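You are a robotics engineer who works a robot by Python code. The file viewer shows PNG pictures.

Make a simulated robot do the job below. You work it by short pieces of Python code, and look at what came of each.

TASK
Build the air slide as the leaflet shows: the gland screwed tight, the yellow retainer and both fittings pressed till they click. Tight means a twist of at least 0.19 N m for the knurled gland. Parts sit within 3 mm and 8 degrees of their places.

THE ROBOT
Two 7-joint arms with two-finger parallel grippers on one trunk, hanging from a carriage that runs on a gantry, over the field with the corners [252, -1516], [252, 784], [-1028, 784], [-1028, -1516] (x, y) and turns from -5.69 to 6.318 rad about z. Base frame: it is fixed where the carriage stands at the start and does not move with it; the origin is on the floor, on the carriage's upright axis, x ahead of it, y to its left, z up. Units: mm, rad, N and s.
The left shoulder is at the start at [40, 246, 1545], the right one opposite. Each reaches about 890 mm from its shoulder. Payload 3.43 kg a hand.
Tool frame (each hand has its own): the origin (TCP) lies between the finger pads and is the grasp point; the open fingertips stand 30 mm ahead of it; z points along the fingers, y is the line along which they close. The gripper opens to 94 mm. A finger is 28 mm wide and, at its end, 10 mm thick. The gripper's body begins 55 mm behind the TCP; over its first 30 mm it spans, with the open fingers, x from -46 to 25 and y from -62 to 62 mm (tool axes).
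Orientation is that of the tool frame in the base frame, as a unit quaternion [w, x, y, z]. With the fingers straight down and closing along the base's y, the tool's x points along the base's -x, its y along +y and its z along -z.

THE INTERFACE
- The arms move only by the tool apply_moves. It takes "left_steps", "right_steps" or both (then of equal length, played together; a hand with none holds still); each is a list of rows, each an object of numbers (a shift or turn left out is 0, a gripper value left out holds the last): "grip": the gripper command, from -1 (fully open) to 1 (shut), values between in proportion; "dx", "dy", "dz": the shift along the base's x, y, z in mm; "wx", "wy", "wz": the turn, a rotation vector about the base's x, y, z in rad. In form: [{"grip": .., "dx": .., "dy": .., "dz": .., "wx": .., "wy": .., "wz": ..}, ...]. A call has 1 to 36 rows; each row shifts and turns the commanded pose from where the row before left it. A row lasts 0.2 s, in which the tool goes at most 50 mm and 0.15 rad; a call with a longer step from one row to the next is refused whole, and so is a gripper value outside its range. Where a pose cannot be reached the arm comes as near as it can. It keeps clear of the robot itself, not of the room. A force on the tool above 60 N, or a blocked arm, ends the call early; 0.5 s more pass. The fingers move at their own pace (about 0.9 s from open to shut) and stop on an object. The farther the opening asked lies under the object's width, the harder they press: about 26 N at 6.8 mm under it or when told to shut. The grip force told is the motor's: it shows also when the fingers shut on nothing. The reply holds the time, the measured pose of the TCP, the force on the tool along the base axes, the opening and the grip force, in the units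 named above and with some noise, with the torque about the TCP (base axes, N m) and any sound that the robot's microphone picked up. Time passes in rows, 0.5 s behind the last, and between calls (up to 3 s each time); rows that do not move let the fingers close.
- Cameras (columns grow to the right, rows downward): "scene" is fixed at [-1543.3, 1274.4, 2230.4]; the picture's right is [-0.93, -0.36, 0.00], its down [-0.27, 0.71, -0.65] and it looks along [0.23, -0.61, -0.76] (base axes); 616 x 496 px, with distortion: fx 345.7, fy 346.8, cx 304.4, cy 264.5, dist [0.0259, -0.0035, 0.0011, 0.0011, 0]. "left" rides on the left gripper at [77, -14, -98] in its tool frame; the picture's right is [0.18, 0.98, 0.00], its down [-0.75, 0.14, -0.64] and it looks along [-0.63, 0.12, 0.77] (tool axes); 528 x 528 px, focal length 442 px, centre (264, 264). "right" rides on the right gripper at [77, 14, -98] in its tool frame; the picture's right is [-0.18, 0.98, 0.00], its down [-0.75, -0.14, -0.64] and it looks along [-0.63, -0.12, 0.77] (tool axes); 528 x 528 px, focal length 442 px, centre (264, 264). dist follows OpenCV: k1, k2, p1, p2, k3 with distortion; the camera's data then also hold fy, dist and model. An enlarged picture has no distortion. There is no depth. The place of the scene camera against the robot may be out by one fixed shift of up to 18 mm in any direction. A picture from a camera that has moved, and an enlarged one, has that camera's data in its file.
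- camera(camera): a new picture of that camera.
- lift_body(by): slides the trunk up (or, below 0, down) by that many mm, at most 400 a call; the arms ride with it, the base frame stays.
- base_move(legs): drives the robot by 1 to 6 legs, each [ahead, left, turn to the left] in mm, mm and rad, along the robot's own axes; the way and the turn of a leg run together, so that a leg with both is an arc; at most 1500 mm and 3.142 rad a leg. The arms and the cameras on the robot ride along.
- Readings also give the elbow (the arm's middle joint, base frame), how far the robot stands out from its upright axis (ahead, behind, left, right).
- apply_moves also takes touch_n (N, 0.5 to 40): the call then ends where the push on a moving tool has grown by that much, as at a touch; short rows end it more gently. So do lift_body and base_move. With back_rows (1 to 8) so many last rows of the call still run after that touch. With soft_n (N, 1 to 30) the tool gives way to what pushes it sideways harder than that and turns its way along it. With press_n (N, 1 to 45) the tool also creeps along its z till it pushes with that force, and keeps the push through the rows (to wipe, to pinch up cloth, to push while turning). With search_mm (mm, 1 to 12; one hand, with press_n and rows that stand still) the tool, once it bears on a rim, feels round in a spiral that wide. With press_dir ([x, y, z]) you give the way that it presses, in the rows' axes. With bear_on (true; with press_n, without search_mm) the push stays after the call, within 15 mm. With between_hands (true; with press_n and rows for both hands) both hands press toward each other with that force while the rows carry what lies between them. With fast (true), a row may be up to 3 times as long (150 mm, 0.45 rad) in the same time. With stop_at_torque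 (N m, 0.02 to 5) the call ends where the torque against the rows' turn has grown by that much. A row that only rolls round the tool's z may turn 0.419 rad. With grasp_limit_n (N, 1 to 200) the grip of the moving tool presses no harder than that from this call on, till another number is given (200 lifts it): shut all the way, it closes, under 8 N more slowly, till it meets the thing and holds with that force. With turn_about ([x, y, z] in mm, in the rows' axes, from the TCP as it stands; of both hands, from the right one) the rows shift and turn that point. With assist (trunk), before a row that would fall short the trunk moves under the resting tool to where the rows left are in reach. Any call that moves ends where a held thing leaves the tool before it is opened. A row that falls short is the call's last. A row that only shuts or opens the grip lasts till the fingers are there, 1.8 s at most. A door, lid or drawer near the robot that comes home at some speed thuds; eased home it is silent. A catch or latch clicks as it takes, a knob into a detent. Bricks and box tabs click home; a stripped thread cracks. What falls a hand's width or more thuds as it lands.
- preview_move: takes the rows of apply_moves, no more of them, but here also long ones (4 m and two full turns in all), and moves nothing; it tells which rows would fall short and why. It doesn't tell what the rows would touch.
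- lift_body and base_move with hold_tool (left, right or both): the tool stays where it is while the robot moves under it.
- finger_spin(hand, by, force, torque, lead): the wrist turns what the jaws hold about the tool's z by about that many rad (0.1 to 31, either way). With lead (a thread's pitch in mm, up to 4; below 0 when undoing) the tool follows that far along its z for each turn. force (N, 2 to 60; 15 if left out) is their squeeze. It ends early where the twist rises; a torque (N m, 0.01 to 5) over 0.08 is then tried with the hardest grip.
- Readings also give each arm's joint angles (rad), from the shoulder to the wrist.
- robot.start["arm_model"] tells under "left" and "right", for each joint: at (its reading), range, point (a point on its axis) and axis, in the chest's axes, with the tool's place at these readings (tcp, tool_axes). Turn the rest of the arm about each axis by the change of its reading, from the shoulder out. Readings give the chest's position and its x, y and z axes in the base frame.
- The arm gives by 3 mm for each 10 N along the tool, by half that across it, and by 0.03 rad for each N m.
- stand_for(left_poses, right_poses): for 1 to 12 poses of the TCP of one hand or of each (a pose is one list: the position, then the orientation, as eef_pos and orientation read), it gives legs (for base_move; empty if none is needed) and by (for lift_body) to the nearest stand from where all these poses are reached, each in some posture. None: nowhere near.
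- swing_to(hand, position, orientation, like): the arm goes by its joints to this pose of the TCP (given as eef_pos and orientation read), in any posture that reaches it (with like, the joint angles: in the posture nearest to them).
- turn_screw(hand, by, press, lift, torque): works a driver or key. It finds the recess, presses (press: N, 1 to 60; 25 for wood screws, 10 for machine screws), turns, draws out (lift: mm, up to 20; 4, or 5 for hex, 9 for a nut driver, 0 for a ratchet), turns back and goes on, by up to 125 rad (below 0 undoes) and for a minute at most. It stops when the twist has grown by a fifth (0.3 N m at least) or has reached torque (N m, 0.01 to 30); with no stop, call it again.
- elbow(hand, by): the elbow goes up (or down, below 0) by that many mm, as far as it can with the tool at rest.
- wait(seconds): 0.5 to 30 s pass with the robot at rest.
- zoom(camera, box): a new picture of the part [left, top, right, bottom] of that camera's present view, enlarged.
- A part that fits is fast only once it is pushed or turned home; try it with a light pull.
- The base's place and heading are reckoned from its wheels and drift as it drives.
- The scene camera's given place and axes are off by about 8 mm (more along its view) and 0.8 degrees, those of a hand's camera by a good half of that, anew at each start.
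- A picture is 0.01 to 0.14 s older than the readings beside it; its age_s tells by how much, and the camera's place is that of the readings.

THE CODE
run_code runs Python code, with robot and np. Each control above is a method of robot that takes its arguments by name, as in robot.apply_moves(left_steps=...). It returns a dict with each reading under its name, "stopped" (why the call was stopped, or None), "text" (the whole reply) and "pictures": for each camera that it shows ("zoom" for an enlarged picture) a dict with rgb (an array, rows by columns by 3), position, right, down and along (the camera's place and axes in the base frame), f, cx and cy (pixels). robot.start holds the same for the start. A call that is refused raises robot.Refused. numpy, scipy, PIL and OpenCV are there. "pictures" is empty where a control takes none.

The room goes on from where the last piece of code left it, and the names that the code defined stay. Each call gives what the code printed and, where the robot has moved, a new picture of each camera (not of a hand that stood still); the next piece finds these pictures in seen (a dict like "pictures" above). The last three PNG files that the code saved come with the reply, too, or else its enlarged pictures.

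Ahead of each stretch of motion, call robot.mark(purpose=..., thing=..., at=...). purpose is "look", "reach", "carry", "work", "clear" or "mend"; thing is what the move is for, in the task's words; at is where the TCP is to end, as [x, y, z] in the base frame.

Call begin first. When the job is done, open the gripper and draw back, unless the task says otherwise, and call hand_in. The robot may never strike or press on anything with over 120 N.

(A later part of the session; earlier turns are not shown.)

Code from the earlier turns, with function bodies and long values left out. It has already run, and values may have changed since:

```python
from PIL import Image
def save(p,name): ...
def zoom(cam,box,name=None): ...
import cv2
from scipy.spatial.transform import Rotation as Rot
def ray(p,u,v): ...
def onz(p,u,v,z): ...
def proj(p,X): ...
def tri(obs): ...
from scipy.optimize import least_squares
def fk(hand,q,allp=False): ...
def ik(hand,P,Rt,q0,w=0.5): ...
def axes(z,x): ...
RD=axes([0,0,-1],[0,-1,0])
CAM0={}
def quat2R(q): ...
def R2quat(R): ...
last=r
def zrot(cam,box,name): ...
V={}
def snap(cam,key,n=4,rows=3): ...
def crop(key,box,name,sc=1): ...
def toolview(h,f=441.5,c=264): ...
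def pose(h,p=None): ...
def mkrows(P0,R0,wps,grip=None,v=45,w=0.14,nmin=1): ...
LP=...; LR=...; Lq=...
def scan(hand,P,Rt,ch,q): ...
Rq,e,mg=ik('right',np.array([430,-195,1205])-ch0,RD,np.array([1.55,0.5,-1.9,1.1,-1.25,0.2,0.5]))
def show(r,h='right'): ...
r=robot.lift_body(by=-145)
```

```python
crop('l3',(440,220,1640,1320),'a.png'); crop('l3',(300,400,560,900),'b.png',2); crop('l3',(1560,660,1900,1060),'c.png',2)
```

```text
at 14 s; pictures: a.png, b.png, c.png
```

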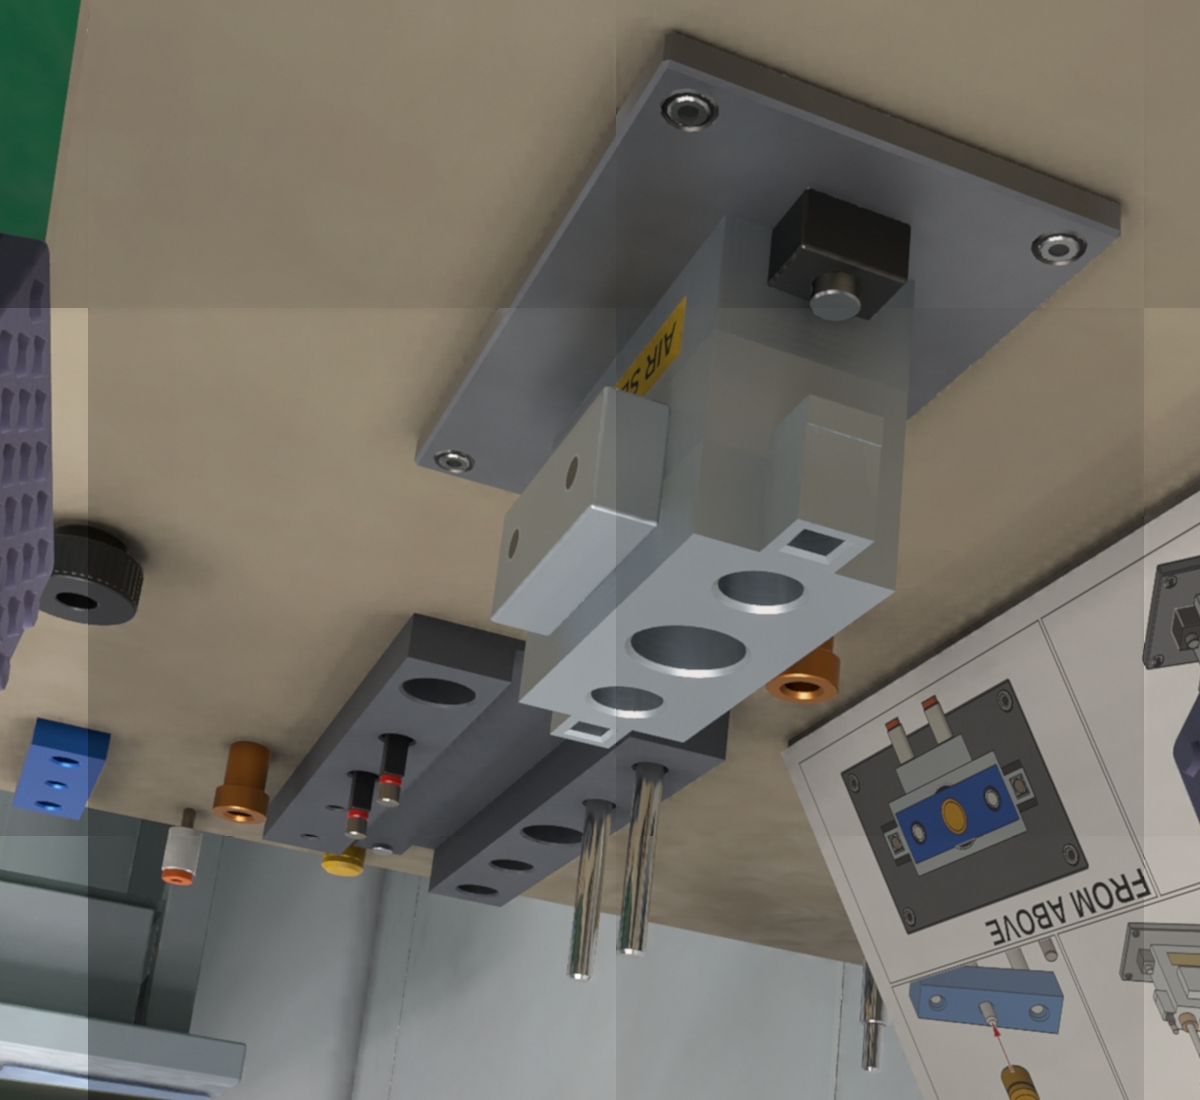

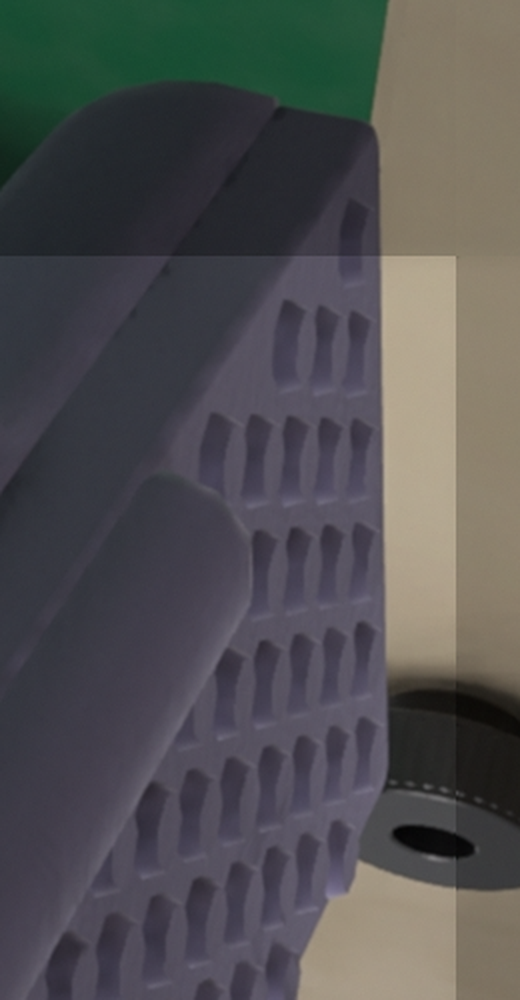

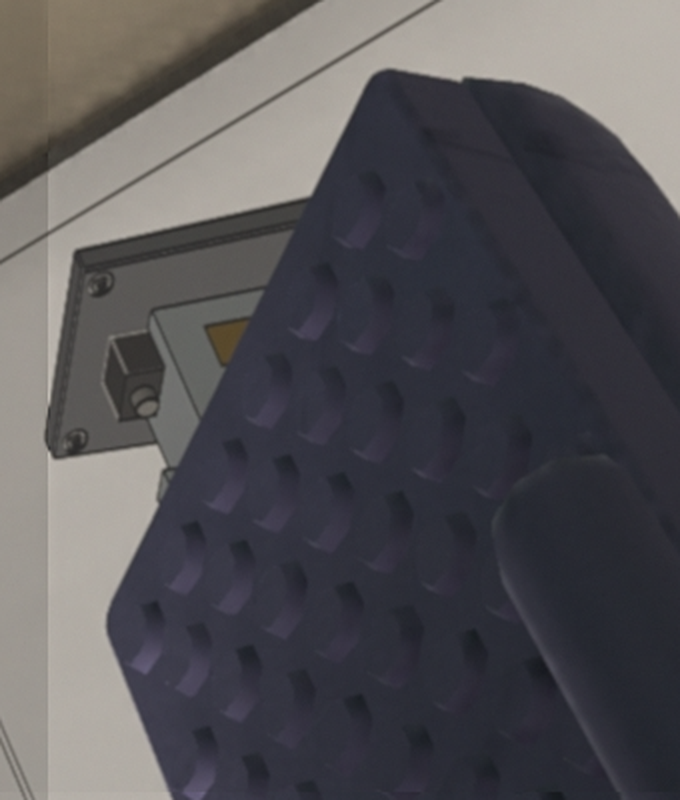

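```python
OBS={}
def add(key,off,d,sc=1):
    for n,(u,v) in d.items(): OBS[(key,n)]=(off[0]+u/sc,off[1]+v/sc)
add('r1',(700,0),dict(Lpm=(1344,64),Lpp=(1321,232),Lmm=(253,280),Hpm=(1305,429),Hpp=(1286,563),Hmm=(319,601),Hmp=(343,719),sA=(1342,304),sB=(258,502),Lbig=(1219,170),Hbig=(797,580),Ls1=(348,338),Ls2=(551,299),H1=(403,647),H2=(589,615),d1=(1004,249),d2=(778,292),rod1=(1302,638),bush1=(566,126),fit2=(86,188),ret=(164,480),fr=(1172,680),pic1=(1292,713),pis=(902,1167),disc=(838,975)))
add('r2',(600,0),dict(pis=(313,224),disc=(336,112),sh=(319,194),rod2=(1084,275),d1=(1402,101),sA=(1135,487),Lbig=(1325,325),Lpp=(1239,439),Lpm=(1388,414),Hpp=(925,510),fr=(761,443),pic1=(745,573),pic2=(664,670),pic3=(771,871),lb=(47,526),picr=(723,779)))
add('r3',(500,0),dict(pis=(345,550),disc=(393,319),sh=(358,484),rod2=(1483,607),fr=(963,726),lb=(24,819),Lpp=(1601,726)))
add('l2',(480,0),dict(Lpm=(427,499),Lpp=(523,527),Lmm=(274,770),Hpm=(632,586),Hpp=(720,614),Hmm=(430,830),Hmp=(497,847),sA=(593,508),sB=(384,795),Lbig=(453,547),Hbig=(553,736),H2=(511,785),H1=(476,824),Ls1=(318,765),Ls2=(345,721),d1=(401,675),d2=(368,725),rod1=(631,796),rod2=(581,843),bush1=(256,718),fit2=(191,815),ret=(346,815),pis=(852,964),fr=(787,637),pic1=(839,641),pic2=(892,764),pic3=(983,513),pic4=(1044,652),picr=(934,647),Bpm=(718,150),Bpp=(893,223),Bmm=(546,421),Bmp=(694,472),bore=(704,330),hp=(773,234),hm=(644,414),Ppm=(811,121),Ppp=(877,149),Pmm=(572,470),Pmp=(626,488),portp=(603,141),portm=(545,247),Kp=(623,150),Km=(525,326),bs=(482,238),gland=(122,428),bush2=(796,497),pl1=(91,675),pl2=(80,709),pl3=(69,740)))
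add('l3',(440,220),dict(Lpm=(410,657),Lpp=(513,681),Lmm=(264,836),Hpp=(725,758),Hmm=(430,891),Hmp=(500,906),Lbig=(439,691),Hbig=(553,833),H2=(511,865),H1=(478,889),d1=(388,803),d2=(355,836),rod1=(630,951),rod2=(578,976),bush1=(240,815),fit2=(177,880),ret=(342,870),pis=(870,1069),sB=(381,850),fr=(798,762),pic1=(853,783),pic2=(909,917),pic3=(1005,701),pic4=(1071,855),picr=(954,816),Bpm=(695,534),Bpp=(895,591),Bmm=(519,702),Bmp=(683,742),bore=(688,651),hp=(761,592),hm=(626,702),Ppm=(800,519),Ppp=(875,541),Pmm=(551,734),Pmp=(609,748),portp=(572,472),portm=(513,544),Kp=(593,507),Km=(492,619),bs=(454,462),gland=(77,601),bush2=(801,686),pl1=(65,762),pl2=(56,785),pl3=(48,806)))
FING={'right':[((1,-1),(424,735)),((-1,-1),(544,992)),((1,1),(1584,536)),((-1,1),(1582,848))],'left':[((1,-1),(488,461)),((-1,-1),(494,794)),((1,1),(1749,693)),((-1,1),(1612,972))]}
LEVEL=[['Lpm','Lpp','Lmm','Lbig','Ls1','Ls2'],['Hpm','Hpp','Hmm','Hmp','Hbig','H1','H2'],['Bpm','Bpp','Bmm','Bmp','bore','hp','hm'],['rod1','rod2'],['d1','d2'],['bush1','bush2'],['portp','portm'],['pl1','pl2','pl3']]
VERT=[['pis','disc','sh']]
HE={'left':np.zeros(6),'right':np.zeros(6)}; DV={}; PT={}; TOOLOBS=[]
def calcam(p,he=None,dv=None):
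    h=p['cam']; he=HE[h] if he is None else he
    if 'P' not in p: p['P'],p['R']=pose(h,p)
    P,R=p['P'],p['R']
    if dv is not None: P=P+dv[:3]; R=Rot.from_rotvec(dv[3:]).as_matrix()@R
    Rc=R@Rot.from_rotvec(he[3:]).as_matrix()@CAM0[h][1]
    return dict(position=P+R@(CAM0[h][0]+he[:3]),right=Rc[:,0],down=Rc[:,1],along=Rc[:,2],f=p['f'],cx=p['cx'],cy=p['cy'],P=P,R=R,rgb=p.get('rgb'))
def toolcam(h,he=None): return calcam(dict(cam=h,P=np.zeros(3),R=np.eye(3),f=1766.,cx=1056.,cy=1056.),he)
def C(key): return calcam(V[key],None,DV.get(key))
from scipy.sparse import lil_matrix
def BA(verbose=True):
    global FG
    keys=sorted({k for k,n in OBS}); names=sorted({n for k,n in OBS if sum((kk,n) in OBS for kk in keys)>1}); ix={n:i for i,n in enumerate(names)}
    for n in names:
        if n not in PT: PT[n]=tri([(C(k),*OBS[(k,n)]) for k in keys if (k,n) in OBS])[0]
    per={k:([ix[n] for n in names if (k,n) in OBS],np.array([OBS[(k,n)] for n in names if (k,n) in OBS])) for k in keys}
    x0=np.r_[HE['left'],HE['right'],14,47,30,np.concatenate([DV.get(k,np.zeros(6)) for k in keys]),np.concatenate([PT[n] for n in names])]
    def un(x): return {'left':x[:6],'right':x[6:12]},x[12:15],x[15:15+6*len(keys)].reshape(-1,6),x[15+6*len(keys):].reshape(-1,3)
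    def f(x):
        he,fg,dv,X=un(x); r=[]
        for i,k in enumerate(keys): r.append(((proj(calcam(V[k],he[V[k]['cam']],dv[i]),X[per[k][0]])-per[k][1])/1.2).ravel())
        for h in he:
            tc=toolcam(h,he[h]); r.append(((proj(tc,[[s[0]*fg[0],s[1]*fg[1],fg[2]] for s,uv in FING[h]])-[uv for s,uv in FING[h]])/3).ravel())
        for h in he: r.append(he[h]/np.r_[[4]*3,[.008]*3])
        r.append((fg-[14,47,30])/[1,1,.5]); r.append((dv/np.r_[[.6]*3,[.0012]*3]).ravel())
        for g in LEVEL:
            z=X[[ix[n] for n in g if n in ix],2]; r.append((z-z.mean())/.15)
        for g in VERT:
            z=X[[ix[n] for n in g if n in ix],:2]; r.append(((z-z.mean(0))/.2).ravel())
        return np.concatenate(r)
    s=least_squares(f,x0,loss='soft_l1',f_scale=2,x_scale='jac'); he,FG,dv,X=un(s.x); HE.update(he)
    for i,k in enumerate(keys): DV[k]=dv[i]
    for n in names: PT[n]=X[ix[n]]
    sd=np.sqrt(np.diag(np.linalg.inv(s.jac.T@s.jac)))
    for h,o in (('left',0),('right',6)): print(h,he[h][:3],he[h][3:]*1e3,'sd',sd[o:o+3],sd[o+3:o+6]*1e3, 'fing',np.abs(proj(toolcam(h),[[s_[0]*FG[0],s_[1]*FG[1],FG[2]] for s_,uv in FING[h]])-[uv for s_,uv in FING[h]]).max().round(1))
    print('fingers',FG)
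    for i,k in enumerate(keys):
        e=np.linalg.norm(proj(C(k),X[per[k][0]])-per[k][1],axis=1); print(k,dv[i][:3],dv[i][3:]*1e3,'rms',np.sqrt((e**2).mean()).round(2),'worst',names[per[k][0][e.argmax()]],e.max().round(1))
    if verbose: print('; '.join(f'{n} {PT[n].round(1).tolist()}' for n in names))
BA()
```

```text
left [-8.03 -3.02  4.4 ] [ 2.51  0.75 -3.4 ] sd [0.72 0.29 1.24] [1.66 1.35 1.6 ] fing 2.9
right [ 0.97  4.96 -2.72] [ 5.02 -2.69  1.25] sd [0.76 0.45 1.23] [1.72 1.79 1.69] fing 10.7
fingers [14.02 47.96 29.98]
l2 [-0.21 -0.   -0.04] [-0.45  0.16  0.8 ] rms 0.76 worst rod1 1.8
l3 [-0.31 -0.04  0.33] [ 0.57 -0.26 -0.89] rms 0.82 worst rod1 2.0
r1 [ 0.28  0.39 -0.11] [ 0.59 -0.02  0.05] rms 0.58 worst Lpp 1.2
r2 [ 0.44  0.17 -0.01] [-0.1   0.04  0.12] rms 0.87 worst Lpm 1.8
r3 [-0.19 -0.55 -0.16] [ 0.2  -0.29 -1.05] rms 0.59 worst Lpp 1.1
Bmm [209.7, 72.1, 928.9]; Bmp [253.6, 71.9, 928.9]; Bpm [210.0, 175.8, 928.9]; Bpp [253.6, 175.6, 928.9]; H1 [309.1, -301.0, 873.9]; H2 [308.9, -250.8, 873.9]; Hbig [308.8, -196.1, 873.9]; Hmm [291.8, -320.6, 873.9]; Hmp [327.2, -321.1, 873.9]; Hpm [291.7, -71.5, 873.8]; Hpp [327.3, -71.1, 873.9]; Km [195.2, 91.2, 918.1]; Kp [195.3, 156.1, 918.4]; Lbig [229.5, -96.0, 864.5]; Lmm [211.9, -320.7, 864.6]; Lpm [211.9, -71.3, 864.7]; Lpp [247.6, -71.1, 864.6]; Ls1 [229.3, -300.9, 864.7]; Ls2 [229.3, -250.9, 864.6]; Pmm [223.7, 56.1, 929.1]; Pmp [239.8, 56.2, 929.2]; Ppm [224.1, 191.5, 928.5]; Ppp [240.0, 191.5, 928.6]; bore [231.5, 124.2, 928.9]; bs [190.6, 48.0, 857.4]; bush1 [189.2, -244.0, 878.6]; bush2 [314.1, 12.1, 878.5]; d1 [229.6, -151.1, 889.9]; d2 [229.4, -201.1, 889.9]; disc [454.6, -184.7, 860.1]; fit2 [180.4, -350.7, 884.3]; fr [365.4, -91.2, 860.8]; gland [107.5, -77.4, 870.7]; hm [231.5, 87.8, 928.9]; hp [231.7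, 160.1, 928.9]; lb [554.5, -99.7, 851.6]; pic1 [373.4, -63.2, 874.7]; pic2 [398.6, -63.1, 918.8]; pic3 [373.5, 30.9, 875.1]; pic4 [398.6, 30.9, 918.8]; picr [386.0, -16.3, 896.8]; pis [454.5, -184.5, 948.7]; pl1 [119.8, -278.1, 861.9]; pl2 [119.2, -314.6, 861.9]; pl3 [118.4, -350.7, 861.9]; portm [194.0, 105.1, 904.9]; portp [194.1, 143.2, 904.9]; ret [256.3, -354.7, 862.8]; rod1 [309.2, -96.1, 942.3]; rod2 [309.1, -145.9, 942.3]; sA [269.5, -59.0, 855.6]; sB [269.2, -333.0, 856.1]; sh [454.5, -184.6, 928.2]
at 14 s; pictures: none, as the robot has not moved
```

```python
from scipy.spatial.transform import Slerp
def G(gap): return float(np.clip(1-gap/47.,-1,1))
def path(wps,R1=None,gap=None,vmax=42,vend=8,v0=14,acc=11,rad=35,rot=(0,1),gap_at=0.,start=None,h='right'):
    P0,R0=pose(h) if start is None else start
    R1=R0 if R1 is None else R1
    W=[np.array(P0,float)]+[np.array(w,float) for w in wps]; pts=[W[0]]
    for i in range(1,len(W)-1):
        a,b,c=W[i-1:i+2]; la,lc=np.linalg.norm(a-b),np.linalg.norm(c-b); r=min(rad,la*.45,lc*.45)
        A=b+(a-b)/la*r; Cc=b+(c-b)/lc*r
        for t in np.linspace(0,1,9): pts.append((1-t)**2*A+2*t*(1-t)*b+t*t*Cc)
    pts.append(W[-1]); pts=np.array(pts); s=np.r_[0,np.cumsum(np.linalg.norm(np.diff(pts,axis=0),axis=1))]; L=max(s[-1],1e-6)
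    rv=Rot.from_matrix(R1@R0.T).as_rotvec(); ang=np.linalg.norm(rv)
    ss=np.linspace(0,L,400); fr=lambda x: np.clip((x/L-rot[0])/(rot[1]-rot[0]),0,1)
    v=np.minimum(vmax,np.minimum(np.sqrt(v0**2+2*acc*ss),np.sqrt(vend**2+2*acc*(L-ss))))
    dt=np.maximum(np.diff(ss)/((v[1:]+v[:-1])/2),np.diff(fr(ss))*ang/0.135); t=np.r_[0,np.cumsum(dt)]
    n=int(np.ceil(t[-1])); sk=np.interp(np.linspace(0,t[-1],n+1),t,ss)
    X=np.c_[[np.interp(sk,s,pts[:,k]) for k in range(3)]].T
    rows=[dict(zip(('dx','dy','dz','wx','wy','wz'),[float(x) for x in np.r_[X[i+1]-X[i],rv*(fr(sk[i+1])-fr(sk[i]))]])) for i in range(n)]
    if gap is not None: rows[min(n-1,int(np.searchsorted(sk,gap_at*L)))]['grip']=G(gap)
    return rows
def mv(rows,check=True,**kw):
    global last
    if check:
        t=robot.preview_move(right_steps=rows)['text']
        if 'fall short' in t and 'no row' not in t.lower(): raise RuntimeError(t)
    last=robot.apply_moves(right_steps=rows,**kw); show(last); return last
def mark(p,t,at): robot.mark(purpose=p,thing=t,at=[round(float(x),1) for x in at])
tg=np.array([454.5,-184.6,937])
rows=path([tg+[0,0,65],tg],RD,gap=40)
print(robot.preview_move(right_steps=rows)['text'],len(rows))
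mark('reach','piston rod',tg); mv(rows,check=False)
snap('right','r4'); crop('r4',(400,300,1700,1500),'a.png',0.8)
```

```text
every row is in reach 6
stopped: None | t 15.3 | F [-0.1, -0.1, 0.2] T [-0.01, 0.03, 0.01] | gap 40.3 gf 0.0 | pos [455.8, -185.3, 938.3] | q [1.415, 0.412, -2.1, 0.812, -1.023, 0.283, 0.518] | chest [-155.5, 130.9, 1401.0]
  > right joints allow a turn about the tool's z of: [2.967, -3.84]
  campose [ 454.6  -186.02  937.29] z [0.0022, 0.0047, -1.0] x [0.0016, -1.0, -0.0047]
at 15 s; pictures: scene, right, a.png
```

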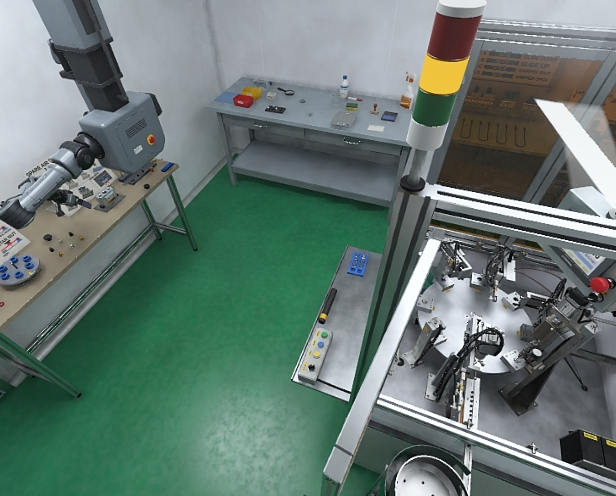

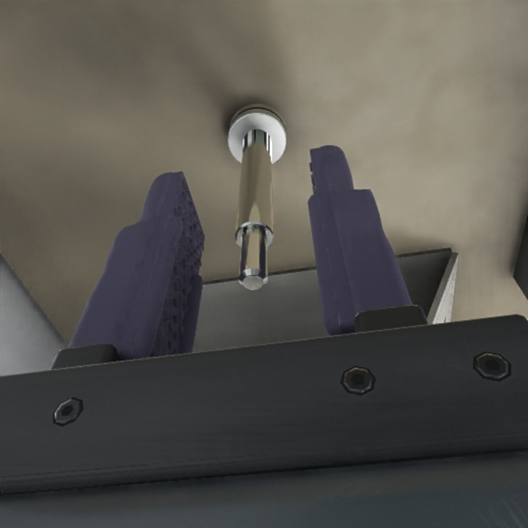

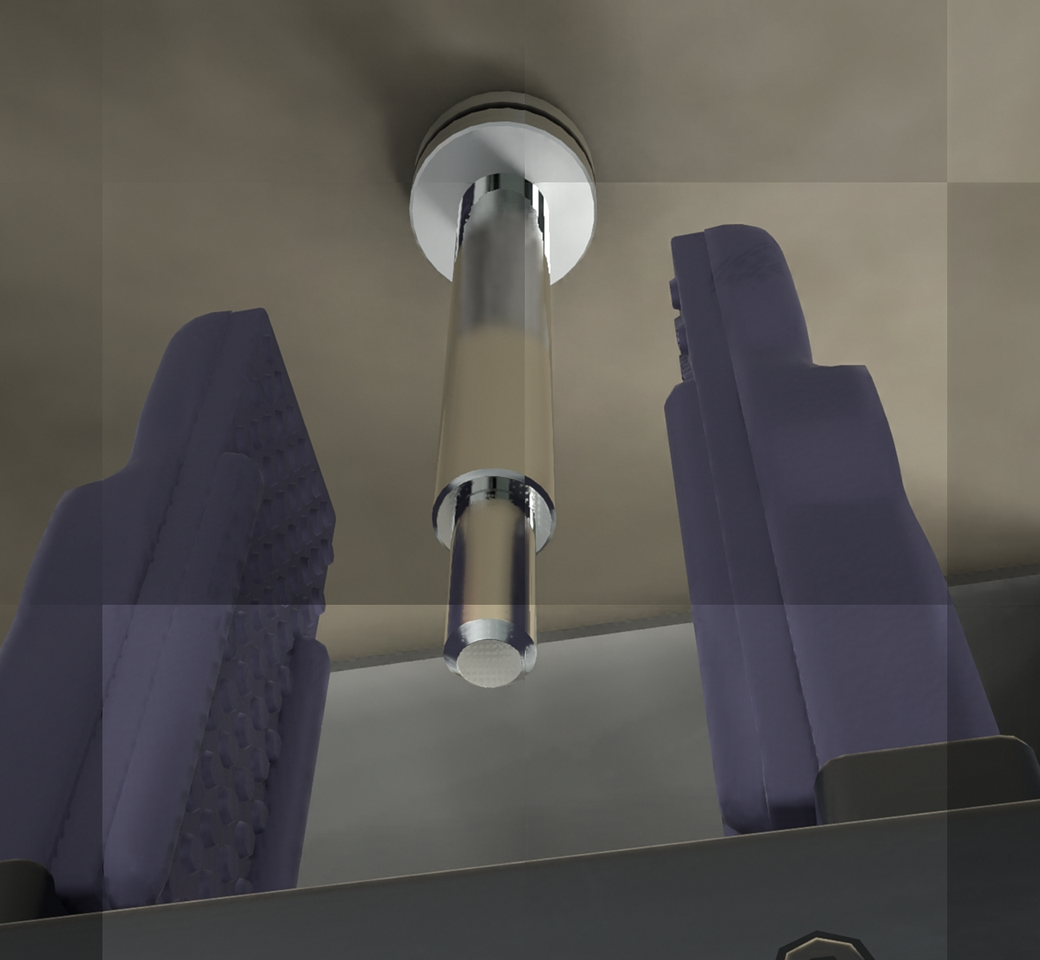

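```python
add('r4',(400,300),dict(pis=(489,663),sh=(494,517),disc=(503,212)),0.8)
for n in ('pis','sh','disc'): print(n,proj(C('r4'),PT[n]),OBS[('r4',n)])
tc=toolcam('right')
for u,v in ((265,307),(336,520),(671,237)): print(onz(tc,400+u/.8,300+v/.8,30))
for s,uv in FING['right']: print(onz(tc,*uv,30))
BA(False)
c=C('r4'); print([ (n,PT[n],c['R'].T@(PT[n]-c['P'])) for n in ('pis','sh','disc')])
def circ(c0,d,ax=(0,0,1),n=72):
    ax=np.array(ax,float); ax/=np.linalg.norm(ax); a=np.cross(ax,[0.3,0.9,0.1]); a/=np.linalg.norm(a); b=np.cross(ax,a); t=np.linspace(0,2*np.pi,n)
    return np.array(c0)+d/2*(np.outer(np.cos(t),a)+np.outer(np.sin(t),b))
def overlay(c,shapes,name,box=None,sc=2,pad=60,flip=False):
    uv=[proj(c,s) for s in shapes]; A=np.vstack(uv)
    if box is None: box=tuple(int(x) for x in np.r_[A.min(0)-pad,A.max(0)+pad])
    im=Image.fromarray(c['rgb']).crop(box); im=np.array(im.resize((int(im.width*sc),int(im.height*sc)),Image.LANCZOS))
    for s in uv:
        for q in (s-box[:2])*sc: cv2.circle(im,(int(round(q[0]-.5)),int(round(q[1]-.5))),1,(0,255,0),-1)
    Image.fromarray(im).save(name); print(name,'box',box,'sc',sc)
overlay(c,[circ(PT['disc'],24),circ(PT['disc']-[0,0,10],24),circ(PT['sh'],12),circ(PT['pis']-[0,0,1.2],8)],'a.png',sc=1.2)
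overlay(C('l3'),[circ(PT['bore'],28),circ(PT['hp'],19),circ(PT['hm'],19)],'b.png',sc=3)
```

```text
pis [1006.18 1127.69] (1011.25, 1128.75)
sh [1012.47  946.27] (1017.5, 946.25)
disc [1027.19  561.94] (1028.75, 565.0)
[ 14.03 -20.86  30.  ]
[-13.67 -21.06  30.  ]
[14.03 21.09 30.  ]
[ 14.19 -47.72  30.  ]
[-13.67 -47.93  30.  ]
[14.08 47.97 30.  ]
[-15.15  47.89  30.  ]
left [-7.95 -3.02  4.27] [ 2.71  0.73 -3.46] sd [0.67 0.28 1.13] [1.56 1.32 1.6 ] fing 2.9
right [ 1.07  4.9  -2.84] [ 4.59 -2.88  1.14] sd [0.7  0.41 1.12] [1.53 1.6  1.6 ] fing 10.8
fingers [14.03 48.01 29.98]
l2 [-0.2   0.01 -0.03] [-0.46  0.18  0.81] rms 0.76 worst rod1 1.8
l3 [-0.33 -0.04  0.35] [ 0.58 -0.24 -0.89] rms 0.83 worst rod1 2.0
r1 [ 0.22  0.36 -0.17] [0.51 0.1  0.07] rms 0.58 worst Lpp 1.2
r2 [ 0.42  0.27 -0.06] [ 0.02 -0.1   0.12] rms 0.87 worst Lpm 1.9
r3 [-0.26 -0.42 -0.23] [ 0.35 -0.47 -1.08] rms 0.69 worst Lpp 1.2
r4 [ 0.16 -0.19  0.14] [-0.14  0.4  -0.  ] rms 0.46 worst disc 0.7
[('pis', array([ 454.41, -184.36,  948.75]), array([ -1.9 ,   0.32, -11.31])), ('sh', array([ 454.44, -184.4 ,  927.94]), array([-1.77,  0.33,  9.5 ])), ('disc', array([ 454.54, -184.51,  860.21]), array([-1.35,  0.35, 77.23]))]
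a.png box (856, 357, 1201, 1218) sc 1.2
b.png box (966, 731, 1307, 996) sc 3
at 15 s; pictures: a.png, b.png
```

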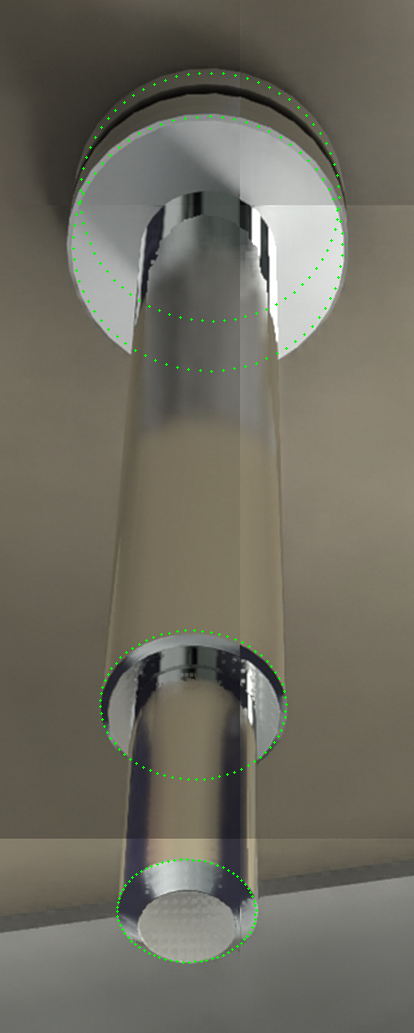

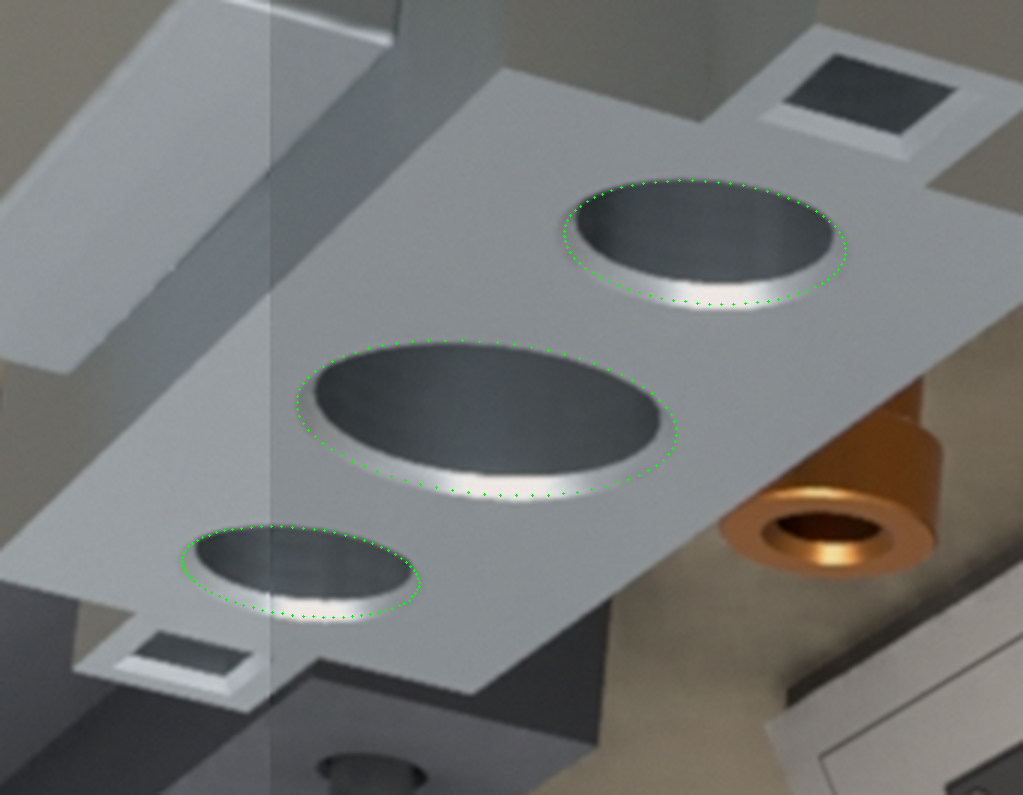

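```python
FING['right']=FING['right'][:3]
mv([{'grip':1.0}],check=False)
snap('right','r5'); c=C('r5')
overlay(c,[circ(PT['disc'],24.7),circ(PT['disc']-[0,0,10],24.7),circ(PT['sh'],12),circ(PT['pis']-[0,0,1.2],8)],'a.png',sc=1.0,pad=150)
```

```text
stopped: None | t 16.3 | F [0.0, 0.8, 0.0] T [-0.01, -0.01, -0.01] | gap 11.2 gf 26.0 | pos [455.6, -185.3, 938.3] | q [1.417, 0.414, -2.1, 0.82, -1.025, 0.271, 0.524] | chest [-155.5, 130.9, 1401.0]
  > left_mean force: [0.0, 0.21, -0.1]
  > right_mean force: [-0.09, 0.18, 0.25]
  > right joints allow a turn about the tool's z of: [2.967, -3.84]
  campose [ 454.32 -186.77  937.93] z [0.0059, -0.0047, -1.0] x [-0.0005, -1.0, 0.0047]
a.png box (765, 275, 1295, 1310) sc 1.0
at 16 s; pictures: scene, right, a.png
```

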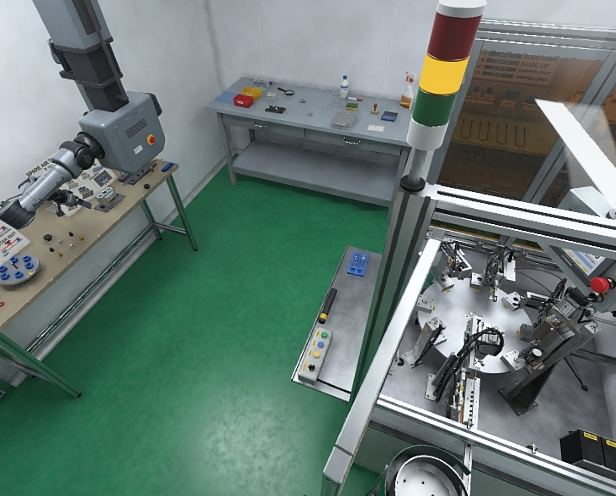

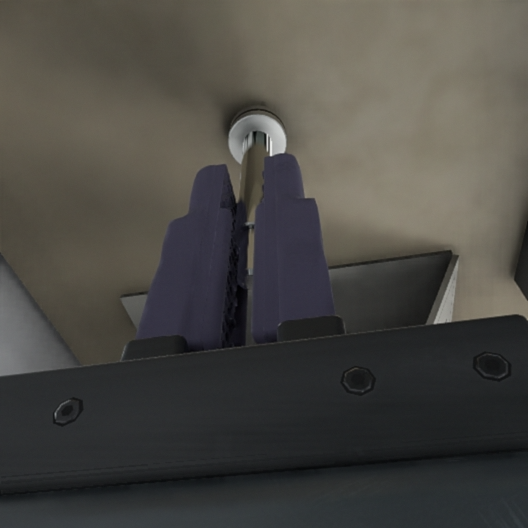

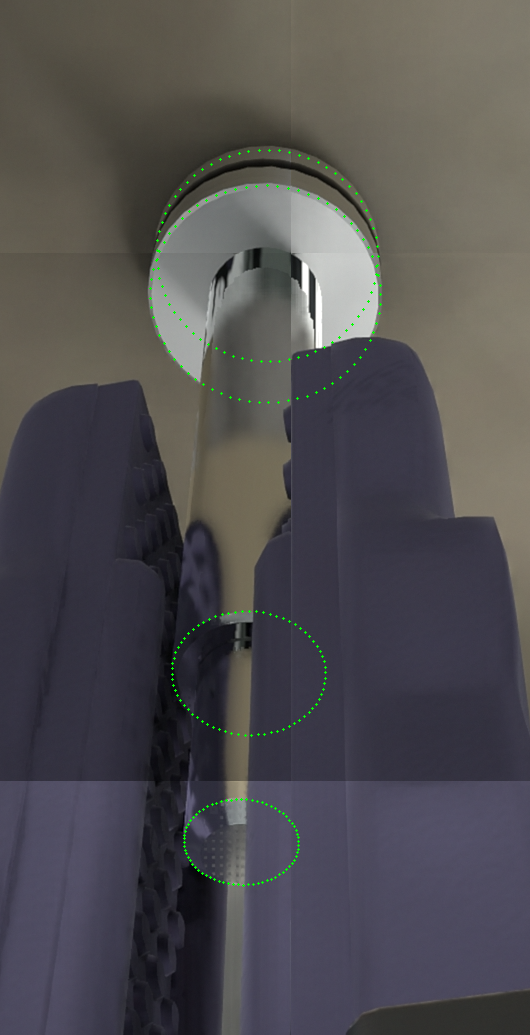

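```python
c=C('r5'); hold=c['R'].T@(PT['disc']-[0,0,10]-c['P']); print(hold)
tg=PT['bore']+[0,0,7]-RD@hold
mark('carry','piston rod into the middle bore',tg-[0,0,50])
mv(path([[450,-186,1060],[350,-150,1065],[tg[0],tg[1],1065],tg],RD))
snap('right','r6'); snap('left','l6'); DV['l6']=DV['l3']*0
c=C('r6'); b=c['P']+c['R']@hold; print(b, V['l6']['position'],V['l3']['position'])
sh=[circ(b,24.7),circ(b+[0,0,10],24.7),circ(PT['bore'],28.4),circ(PT['hp'],19.4),circ(PT['hm'],19.4)]
overlay(c,sh,'a.png',box=(650,0,1450,1000),sc=1.1); overlay(C('l6'),sh,'b.png',sc=3)
```

```text
[-2.66  0.29 87.7 ]
stopped: None | t 20.0 | F [-0.1, 0.0, -1.8] T [-0.01, 0.02, 0.03] | gap 11.2 gf 25.6 | pos [230.8, 121.9, 1023.6] | q [1.621, 0.157, -1.984, 1.805, -1.157, -0.038, 1.628] | chest [-156.7, 130.0, 1400.1]
  > right joints allow a turn about the tool's z of: [1.396, -4.887]
  campose [ 230.05  122.31 1022.12] z [-0.0049, 0.0063, -1.0] x [-0.0004, -1.0, -0.0063]
[229.33 125.53 934.44] [  98.7  469.1 1082.6] [  99.   468.1 1083.3]
a.png box (650, 0, 1450, 1000) sc 1.1
b.png box (963, 738, 1305, 1019) sc 3
at 20 s; pictures: scene, right, a.png, b.png
```

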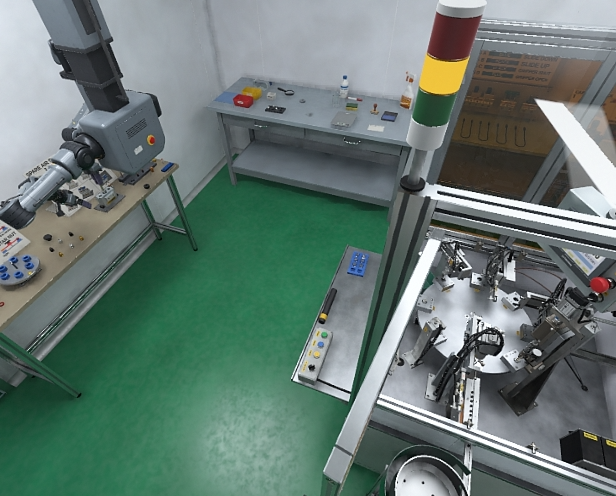

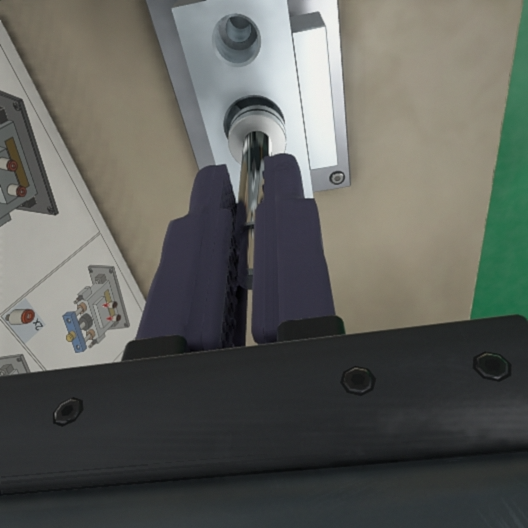

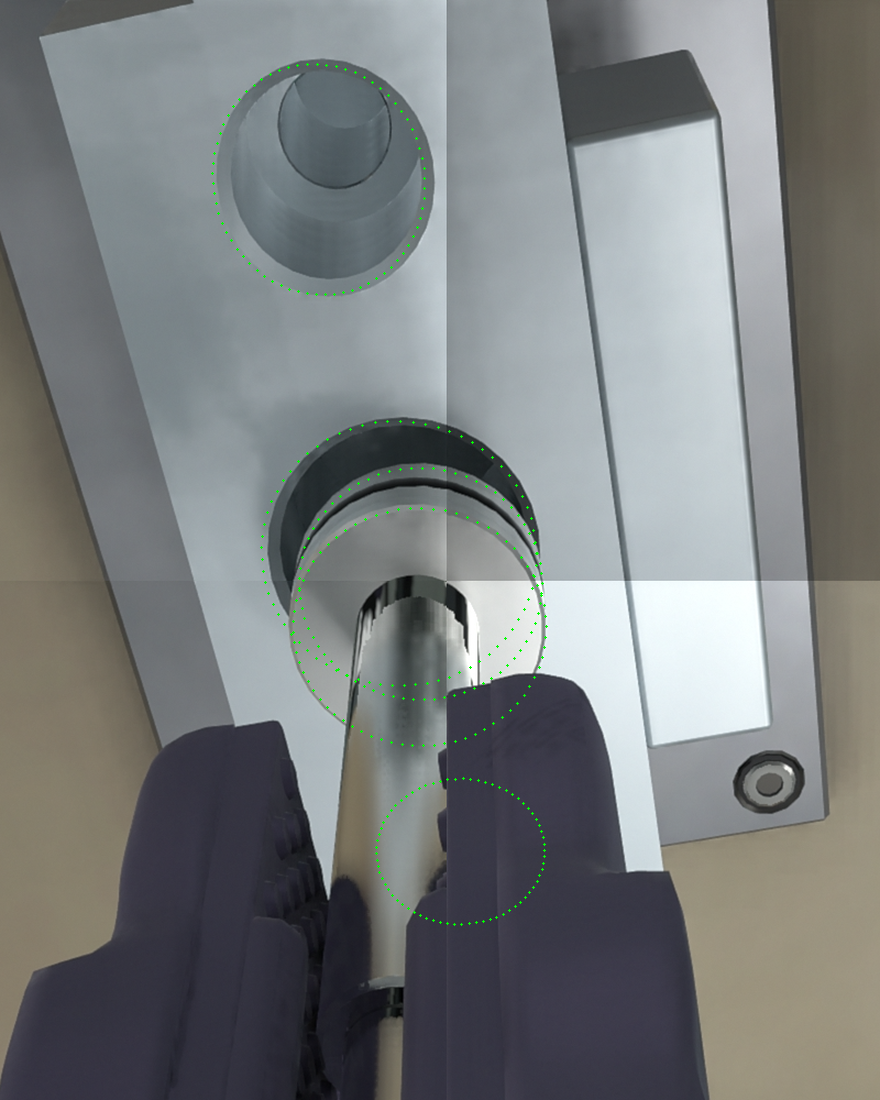

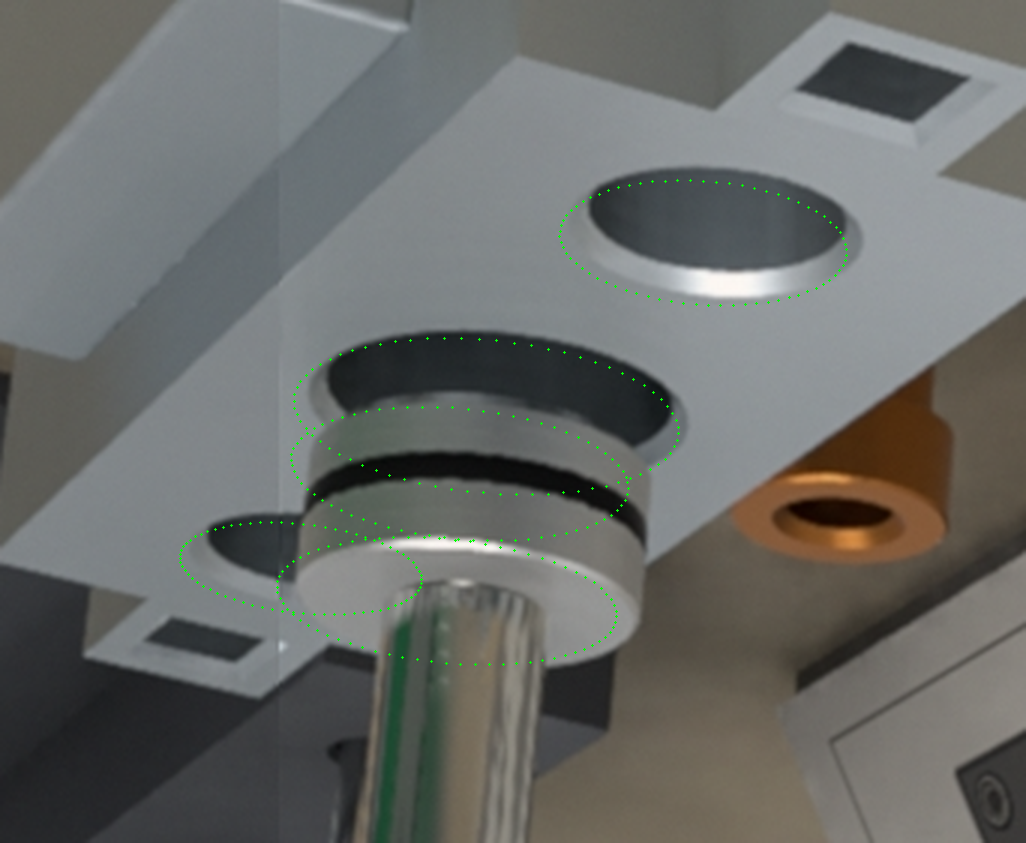

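```python
add('r6',(650,0),dict(Bmp=(39,37),hm=(325,177),bs2=(769,782),Km=(718,116),Kp=(771,726),bore=(404,560)),1.1)
add('l3',(440,220),dict(bs2=(689,111),bs3=(1059,249)))
add('l3',(966,731),dict(Bpm=(502,68),hp=(705,245),hm=(301,574),bore=(487,420),Pmm=(73,668),Pmp=(247,712),Bmp=(472,694),Ppm=(818,24)),3)
BA(False); print({n:PT[n] for n in ('bore','hp','hm','portp','portm')})
def gimg(a):
    g=np.log(cv2.GaussianBlur(a.astype(np.float32).mean(2),(0,0),1.2)+10); return np.hypot(cv2.Sobel(g,cv2.CV_32F,1,0),cv2.Sobel(g,cv2.CV_32F,0,1))
def gimg2(a):
    g=gimg(a)
    for k in (528,1056,1584): g[:,k-4:k+4]=0; g[k-4:k+4]=0
    return g
GL3=gimg2(V['l3']['rgb'])
def fitdv(key,X,uv,prior=None,sp=.6,sr=.0012):
    prior=np.zeros(6) if prior is None else prior
    f=lambda d: np.r_[((proj(calcam(V[key],None,d),X)-uv)/1.).ravel(),(d-prior)/np.r_[[sp]*3,[sr]*3]]
    s=least_squares(f,prior,loss='soft_l1',f_scale=1.5,x_scale='jac'); DV[key]=s.x; print(key,'dv',s.x[:3],s.x[3:]*1e3,'res',np.linalg.norm(s.fun[:-6].reshape(-1,2),axis=1).round(1))
def regleft(key):
    g=gimg2(V[key]['rgb']); X=[];U=[]; c3=C('l3')
    for n in ('bs','bs2','Bpm','Bpp','Kp','Km','pic3','pic4','pic1','Lpm','Ppm'):
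        p=proj(c3,PT[n]); u,v=p.astype(int); w=26;s=22
        m=cv2.matchTemplate(g[v-w-s:v+w+s,u-w-s:u+w+s],GL3[v-w:v+w,u-w:u+w],cv2.TM_CCOEFF_NORMED); m2=cv2.resize(m,None,fx=5,fy=5,interpolation=cv2.INTER_CUBIC); _,mx,_,l=cv2.minMaxLoc(m2)
        if mx>.7: X.append(PT[n]);U.append(p+(np.array(l)-2)/5-s)
    c=calcam(V[key]); fitdv(key,np.array(X),np.array(U),np.r_[(c3['P']-c['P'])*.7,0,0,0],.4,.0015)
def reg(key,off,d,sc=1):
    add(key,off,d,sc); ns=[n for n in d if n in PT]; fitdv(key,np.array([PT[n] for n in ns]),np.array([OBS[(key,n)] for n in ns]))
regleft('l6')
print(tri([(C('r6'),650+417/1.1,626/1.1),(C('l6'),963+470/3,738+602/3)]))
c=C('r6'); b=c['P']+c['R']@hold; print(b,c['P'])
```

```text
left [-8.07 -3.    4.41] [ 2.89  0.81 -3.73] sd [0.56 0.28 0.95] [1.55 1.31 1.51] fing 1.6
right [ 0.74  4.67 -2.74] [ 3.76 -2.53  1.08] sd [0.59 0.37 0.93] [1.46 1.59 1.48] fing 1.4
fingers [13.9  47.96 29.99]
l2 [-0.3   0.02  0.04] [-0.52  0.14  0.89] rms 0.79 worst rod2 1.8
l3 [-0.35 -0.05  0.51] [ 0.55 -0.14 -0.96] rms 0.84 worst rod1 2.0
r1 [ 0.12  0.39 -0.16] [0.36 0.19 0.27] rms 0.58 worst Lpp 1.3
r2 [ 0.42  0.23 -0.06] [ 0.05 -0.14  0.18] rms 0.87 worst Lpm 1.9
r3 [-0.36 -0.49 -0.19] [ 0.4  -0.43 -1.02] rms 0.73 worst Lpp 1.1
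r4 [-0.05 -0.24  0.14] [-0.21  0.37 -0.  ] rms 0.45 worst disc 0.7
r6 [ 0.56  0.12 -0.25] [-0.02 -0.18  0.24] rms 0.38 worst bore 0.7
{'bore': array([231.45, 124.61, 929.21]), 'hp': array([231.48, 160.24, 929.19]), 'hm': array([231.37,  87.78, 929.15]), 'portp': array([193.91, 143.35, 905.19]), 'portm': array([193.81, 105.25, 905.22])}
l6 dv [-0.32 -1.05  0.82] [-0.44  0.88 -0.32] res [0.4 0.3 0.2 0.5 0.1 0.8 0.1 0.2 0.1 0.3 0.2]
(array([230.24, 124.92, 944.91]), [0.19, 0.19])
[229.91 125.64 934.19] [ 230.61  122.43 1021.88]
at 20 s; pictures: none, as the robot has not moved
```

```python
rows=[dict(dx=1.2,dy=-0.9,dz=-1.5,wx=-0.008,wy=-0.005),dict(dz=-2),dict(dz=-2),dict(dz=-2),dict(dz=-2.5),dict(dz=-3)]+[dict(dz=-5)]*6+[dict(dz=-2.5)]*5
mv(rows,touch_n=8,turn_about=(b-c['P']).tolist())
def lz(name,box=(235,170,335,270)):
    p=zoom('left',list(box)); Image.fromarray(p['rgb'][::-1,::-1]).save(name)
lz('a.png')
```

```text
stopped: stopped in row 17 (right hand): the force on the tool changed by as much as was asked; the commanded pose now lies on the row's line, as far along as the tool got | t 23.9 | F [-0.3, -0.2, 0.1] T [-0.01, 0.06, -0.02] | gap 11.2 gf 26.4 | pos [231.8, 123.2, 974.1] | q [1.543, 0.117, -2.058, 1.716, -1.093, -0.099, 1.585] | chest [-156.8, 130.1, 1399.8]
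  > right joints allow a turn about the tool's z of: [1.571, -4.887]
  > stopped in row 17 (right hand): the force on the tool changed by as much as was asked; the commanded pose now lies on the row's line, as far along as the tool got
  campose [230.86 122.03 973.12] z [0.0025, -0.0028, -1.0] x [-0.0002, -1.0, 0.0028]
at 24 s; pictures: scene, right, a.png
```

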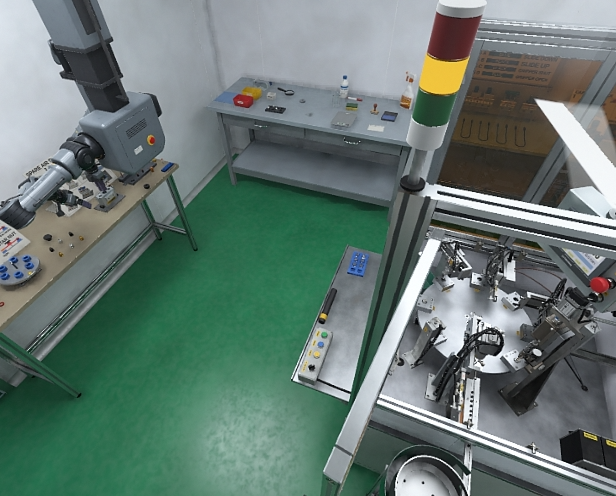

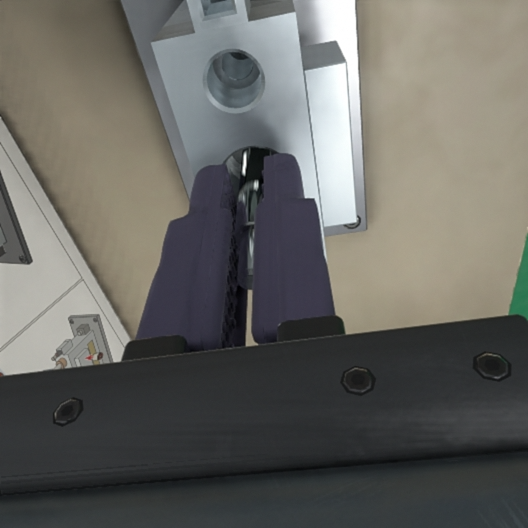

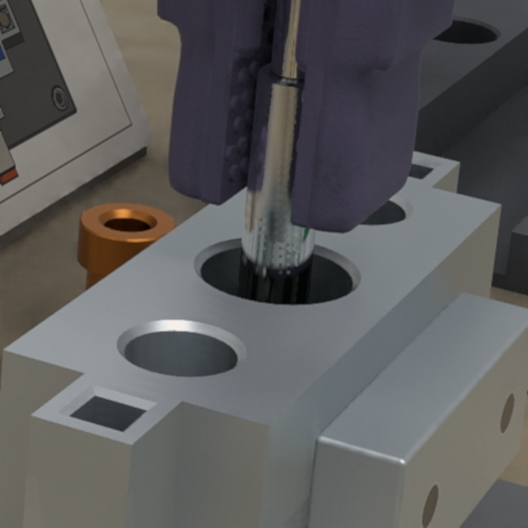

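```python
P,R=pose('right'); g=PT['gland']; print(g)
tg=g+[0,0,30+12]
mark('clear','piston rod',P+[0,0,55])
rows=[{'grip':G(30)}]
mv(rows,check=False)
mark('reach','knurled gland',tg)
mv(path([P+[0,0,62],[150,-10,1020],tg+[0,0,45],tg],RD,gap=56,gap_at=.2,rad=18))
snap('right','r7'); c=C('r7')
sh=[circ(g,36),circ(g,13),circ(g-[0,0,14],36),circ(g-[0,0,20],24)]
overlay(c,sh,'a.png',sc=2); overlay(C('l2'),sh,'b.png',sc=3); lz('c.png')
```

```text
[107.31 -77.16 871.06]
stopped: None | t 24.6 | F [-0.3, 0.0, 0.4] T [0.0, -0.01, -0.01] | gap 29.9 gf 0.1 | pos [232.8, 122.6, 974.2] | q [1.543, 0.115, -2.058, 1.712, -1.093, -0.098, 1.583] | chest [-156.6, 130.1, 1399.8]
  > left_mean force: [0.16, 0.32, 0.11]
  > right_mean force: [-0.49, -0.24, 0.26]
  > right joints allow a turn about the tool's z of: [1.571, -4.887]
  campose [232.63 122.68 973.33] z [0.0044, -0.0043, -1.0] x [-0.0, -1.0, 0.0043]
stopped: None | t 27.3 | F [0.7, 0.4, -0.7] T [0.0, -0.02, 0.01] | gap 56.2 gf 0.1 | pos [108.3, -78.3, 913.7] | q [1.337, 0.763, -2.176, 2.168, -0.981, -0.555, 1.29] | chest [-156.7, 130.0, 1399.7]
  > right joints allow a turn about the tool's z of: [1.745, -4.363]
  campose [107.94 -78.03 913.19] z [0.0036, 0.0005, -1.0] x [0.0014, -1.0, -0.0005]
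a.png box (769, 409, 1285, 945) sc 2
b.png box (487, 293, 723, 521) sc 3
at 27 s; pictures: scene, right, a.png, b.png, c.png
```

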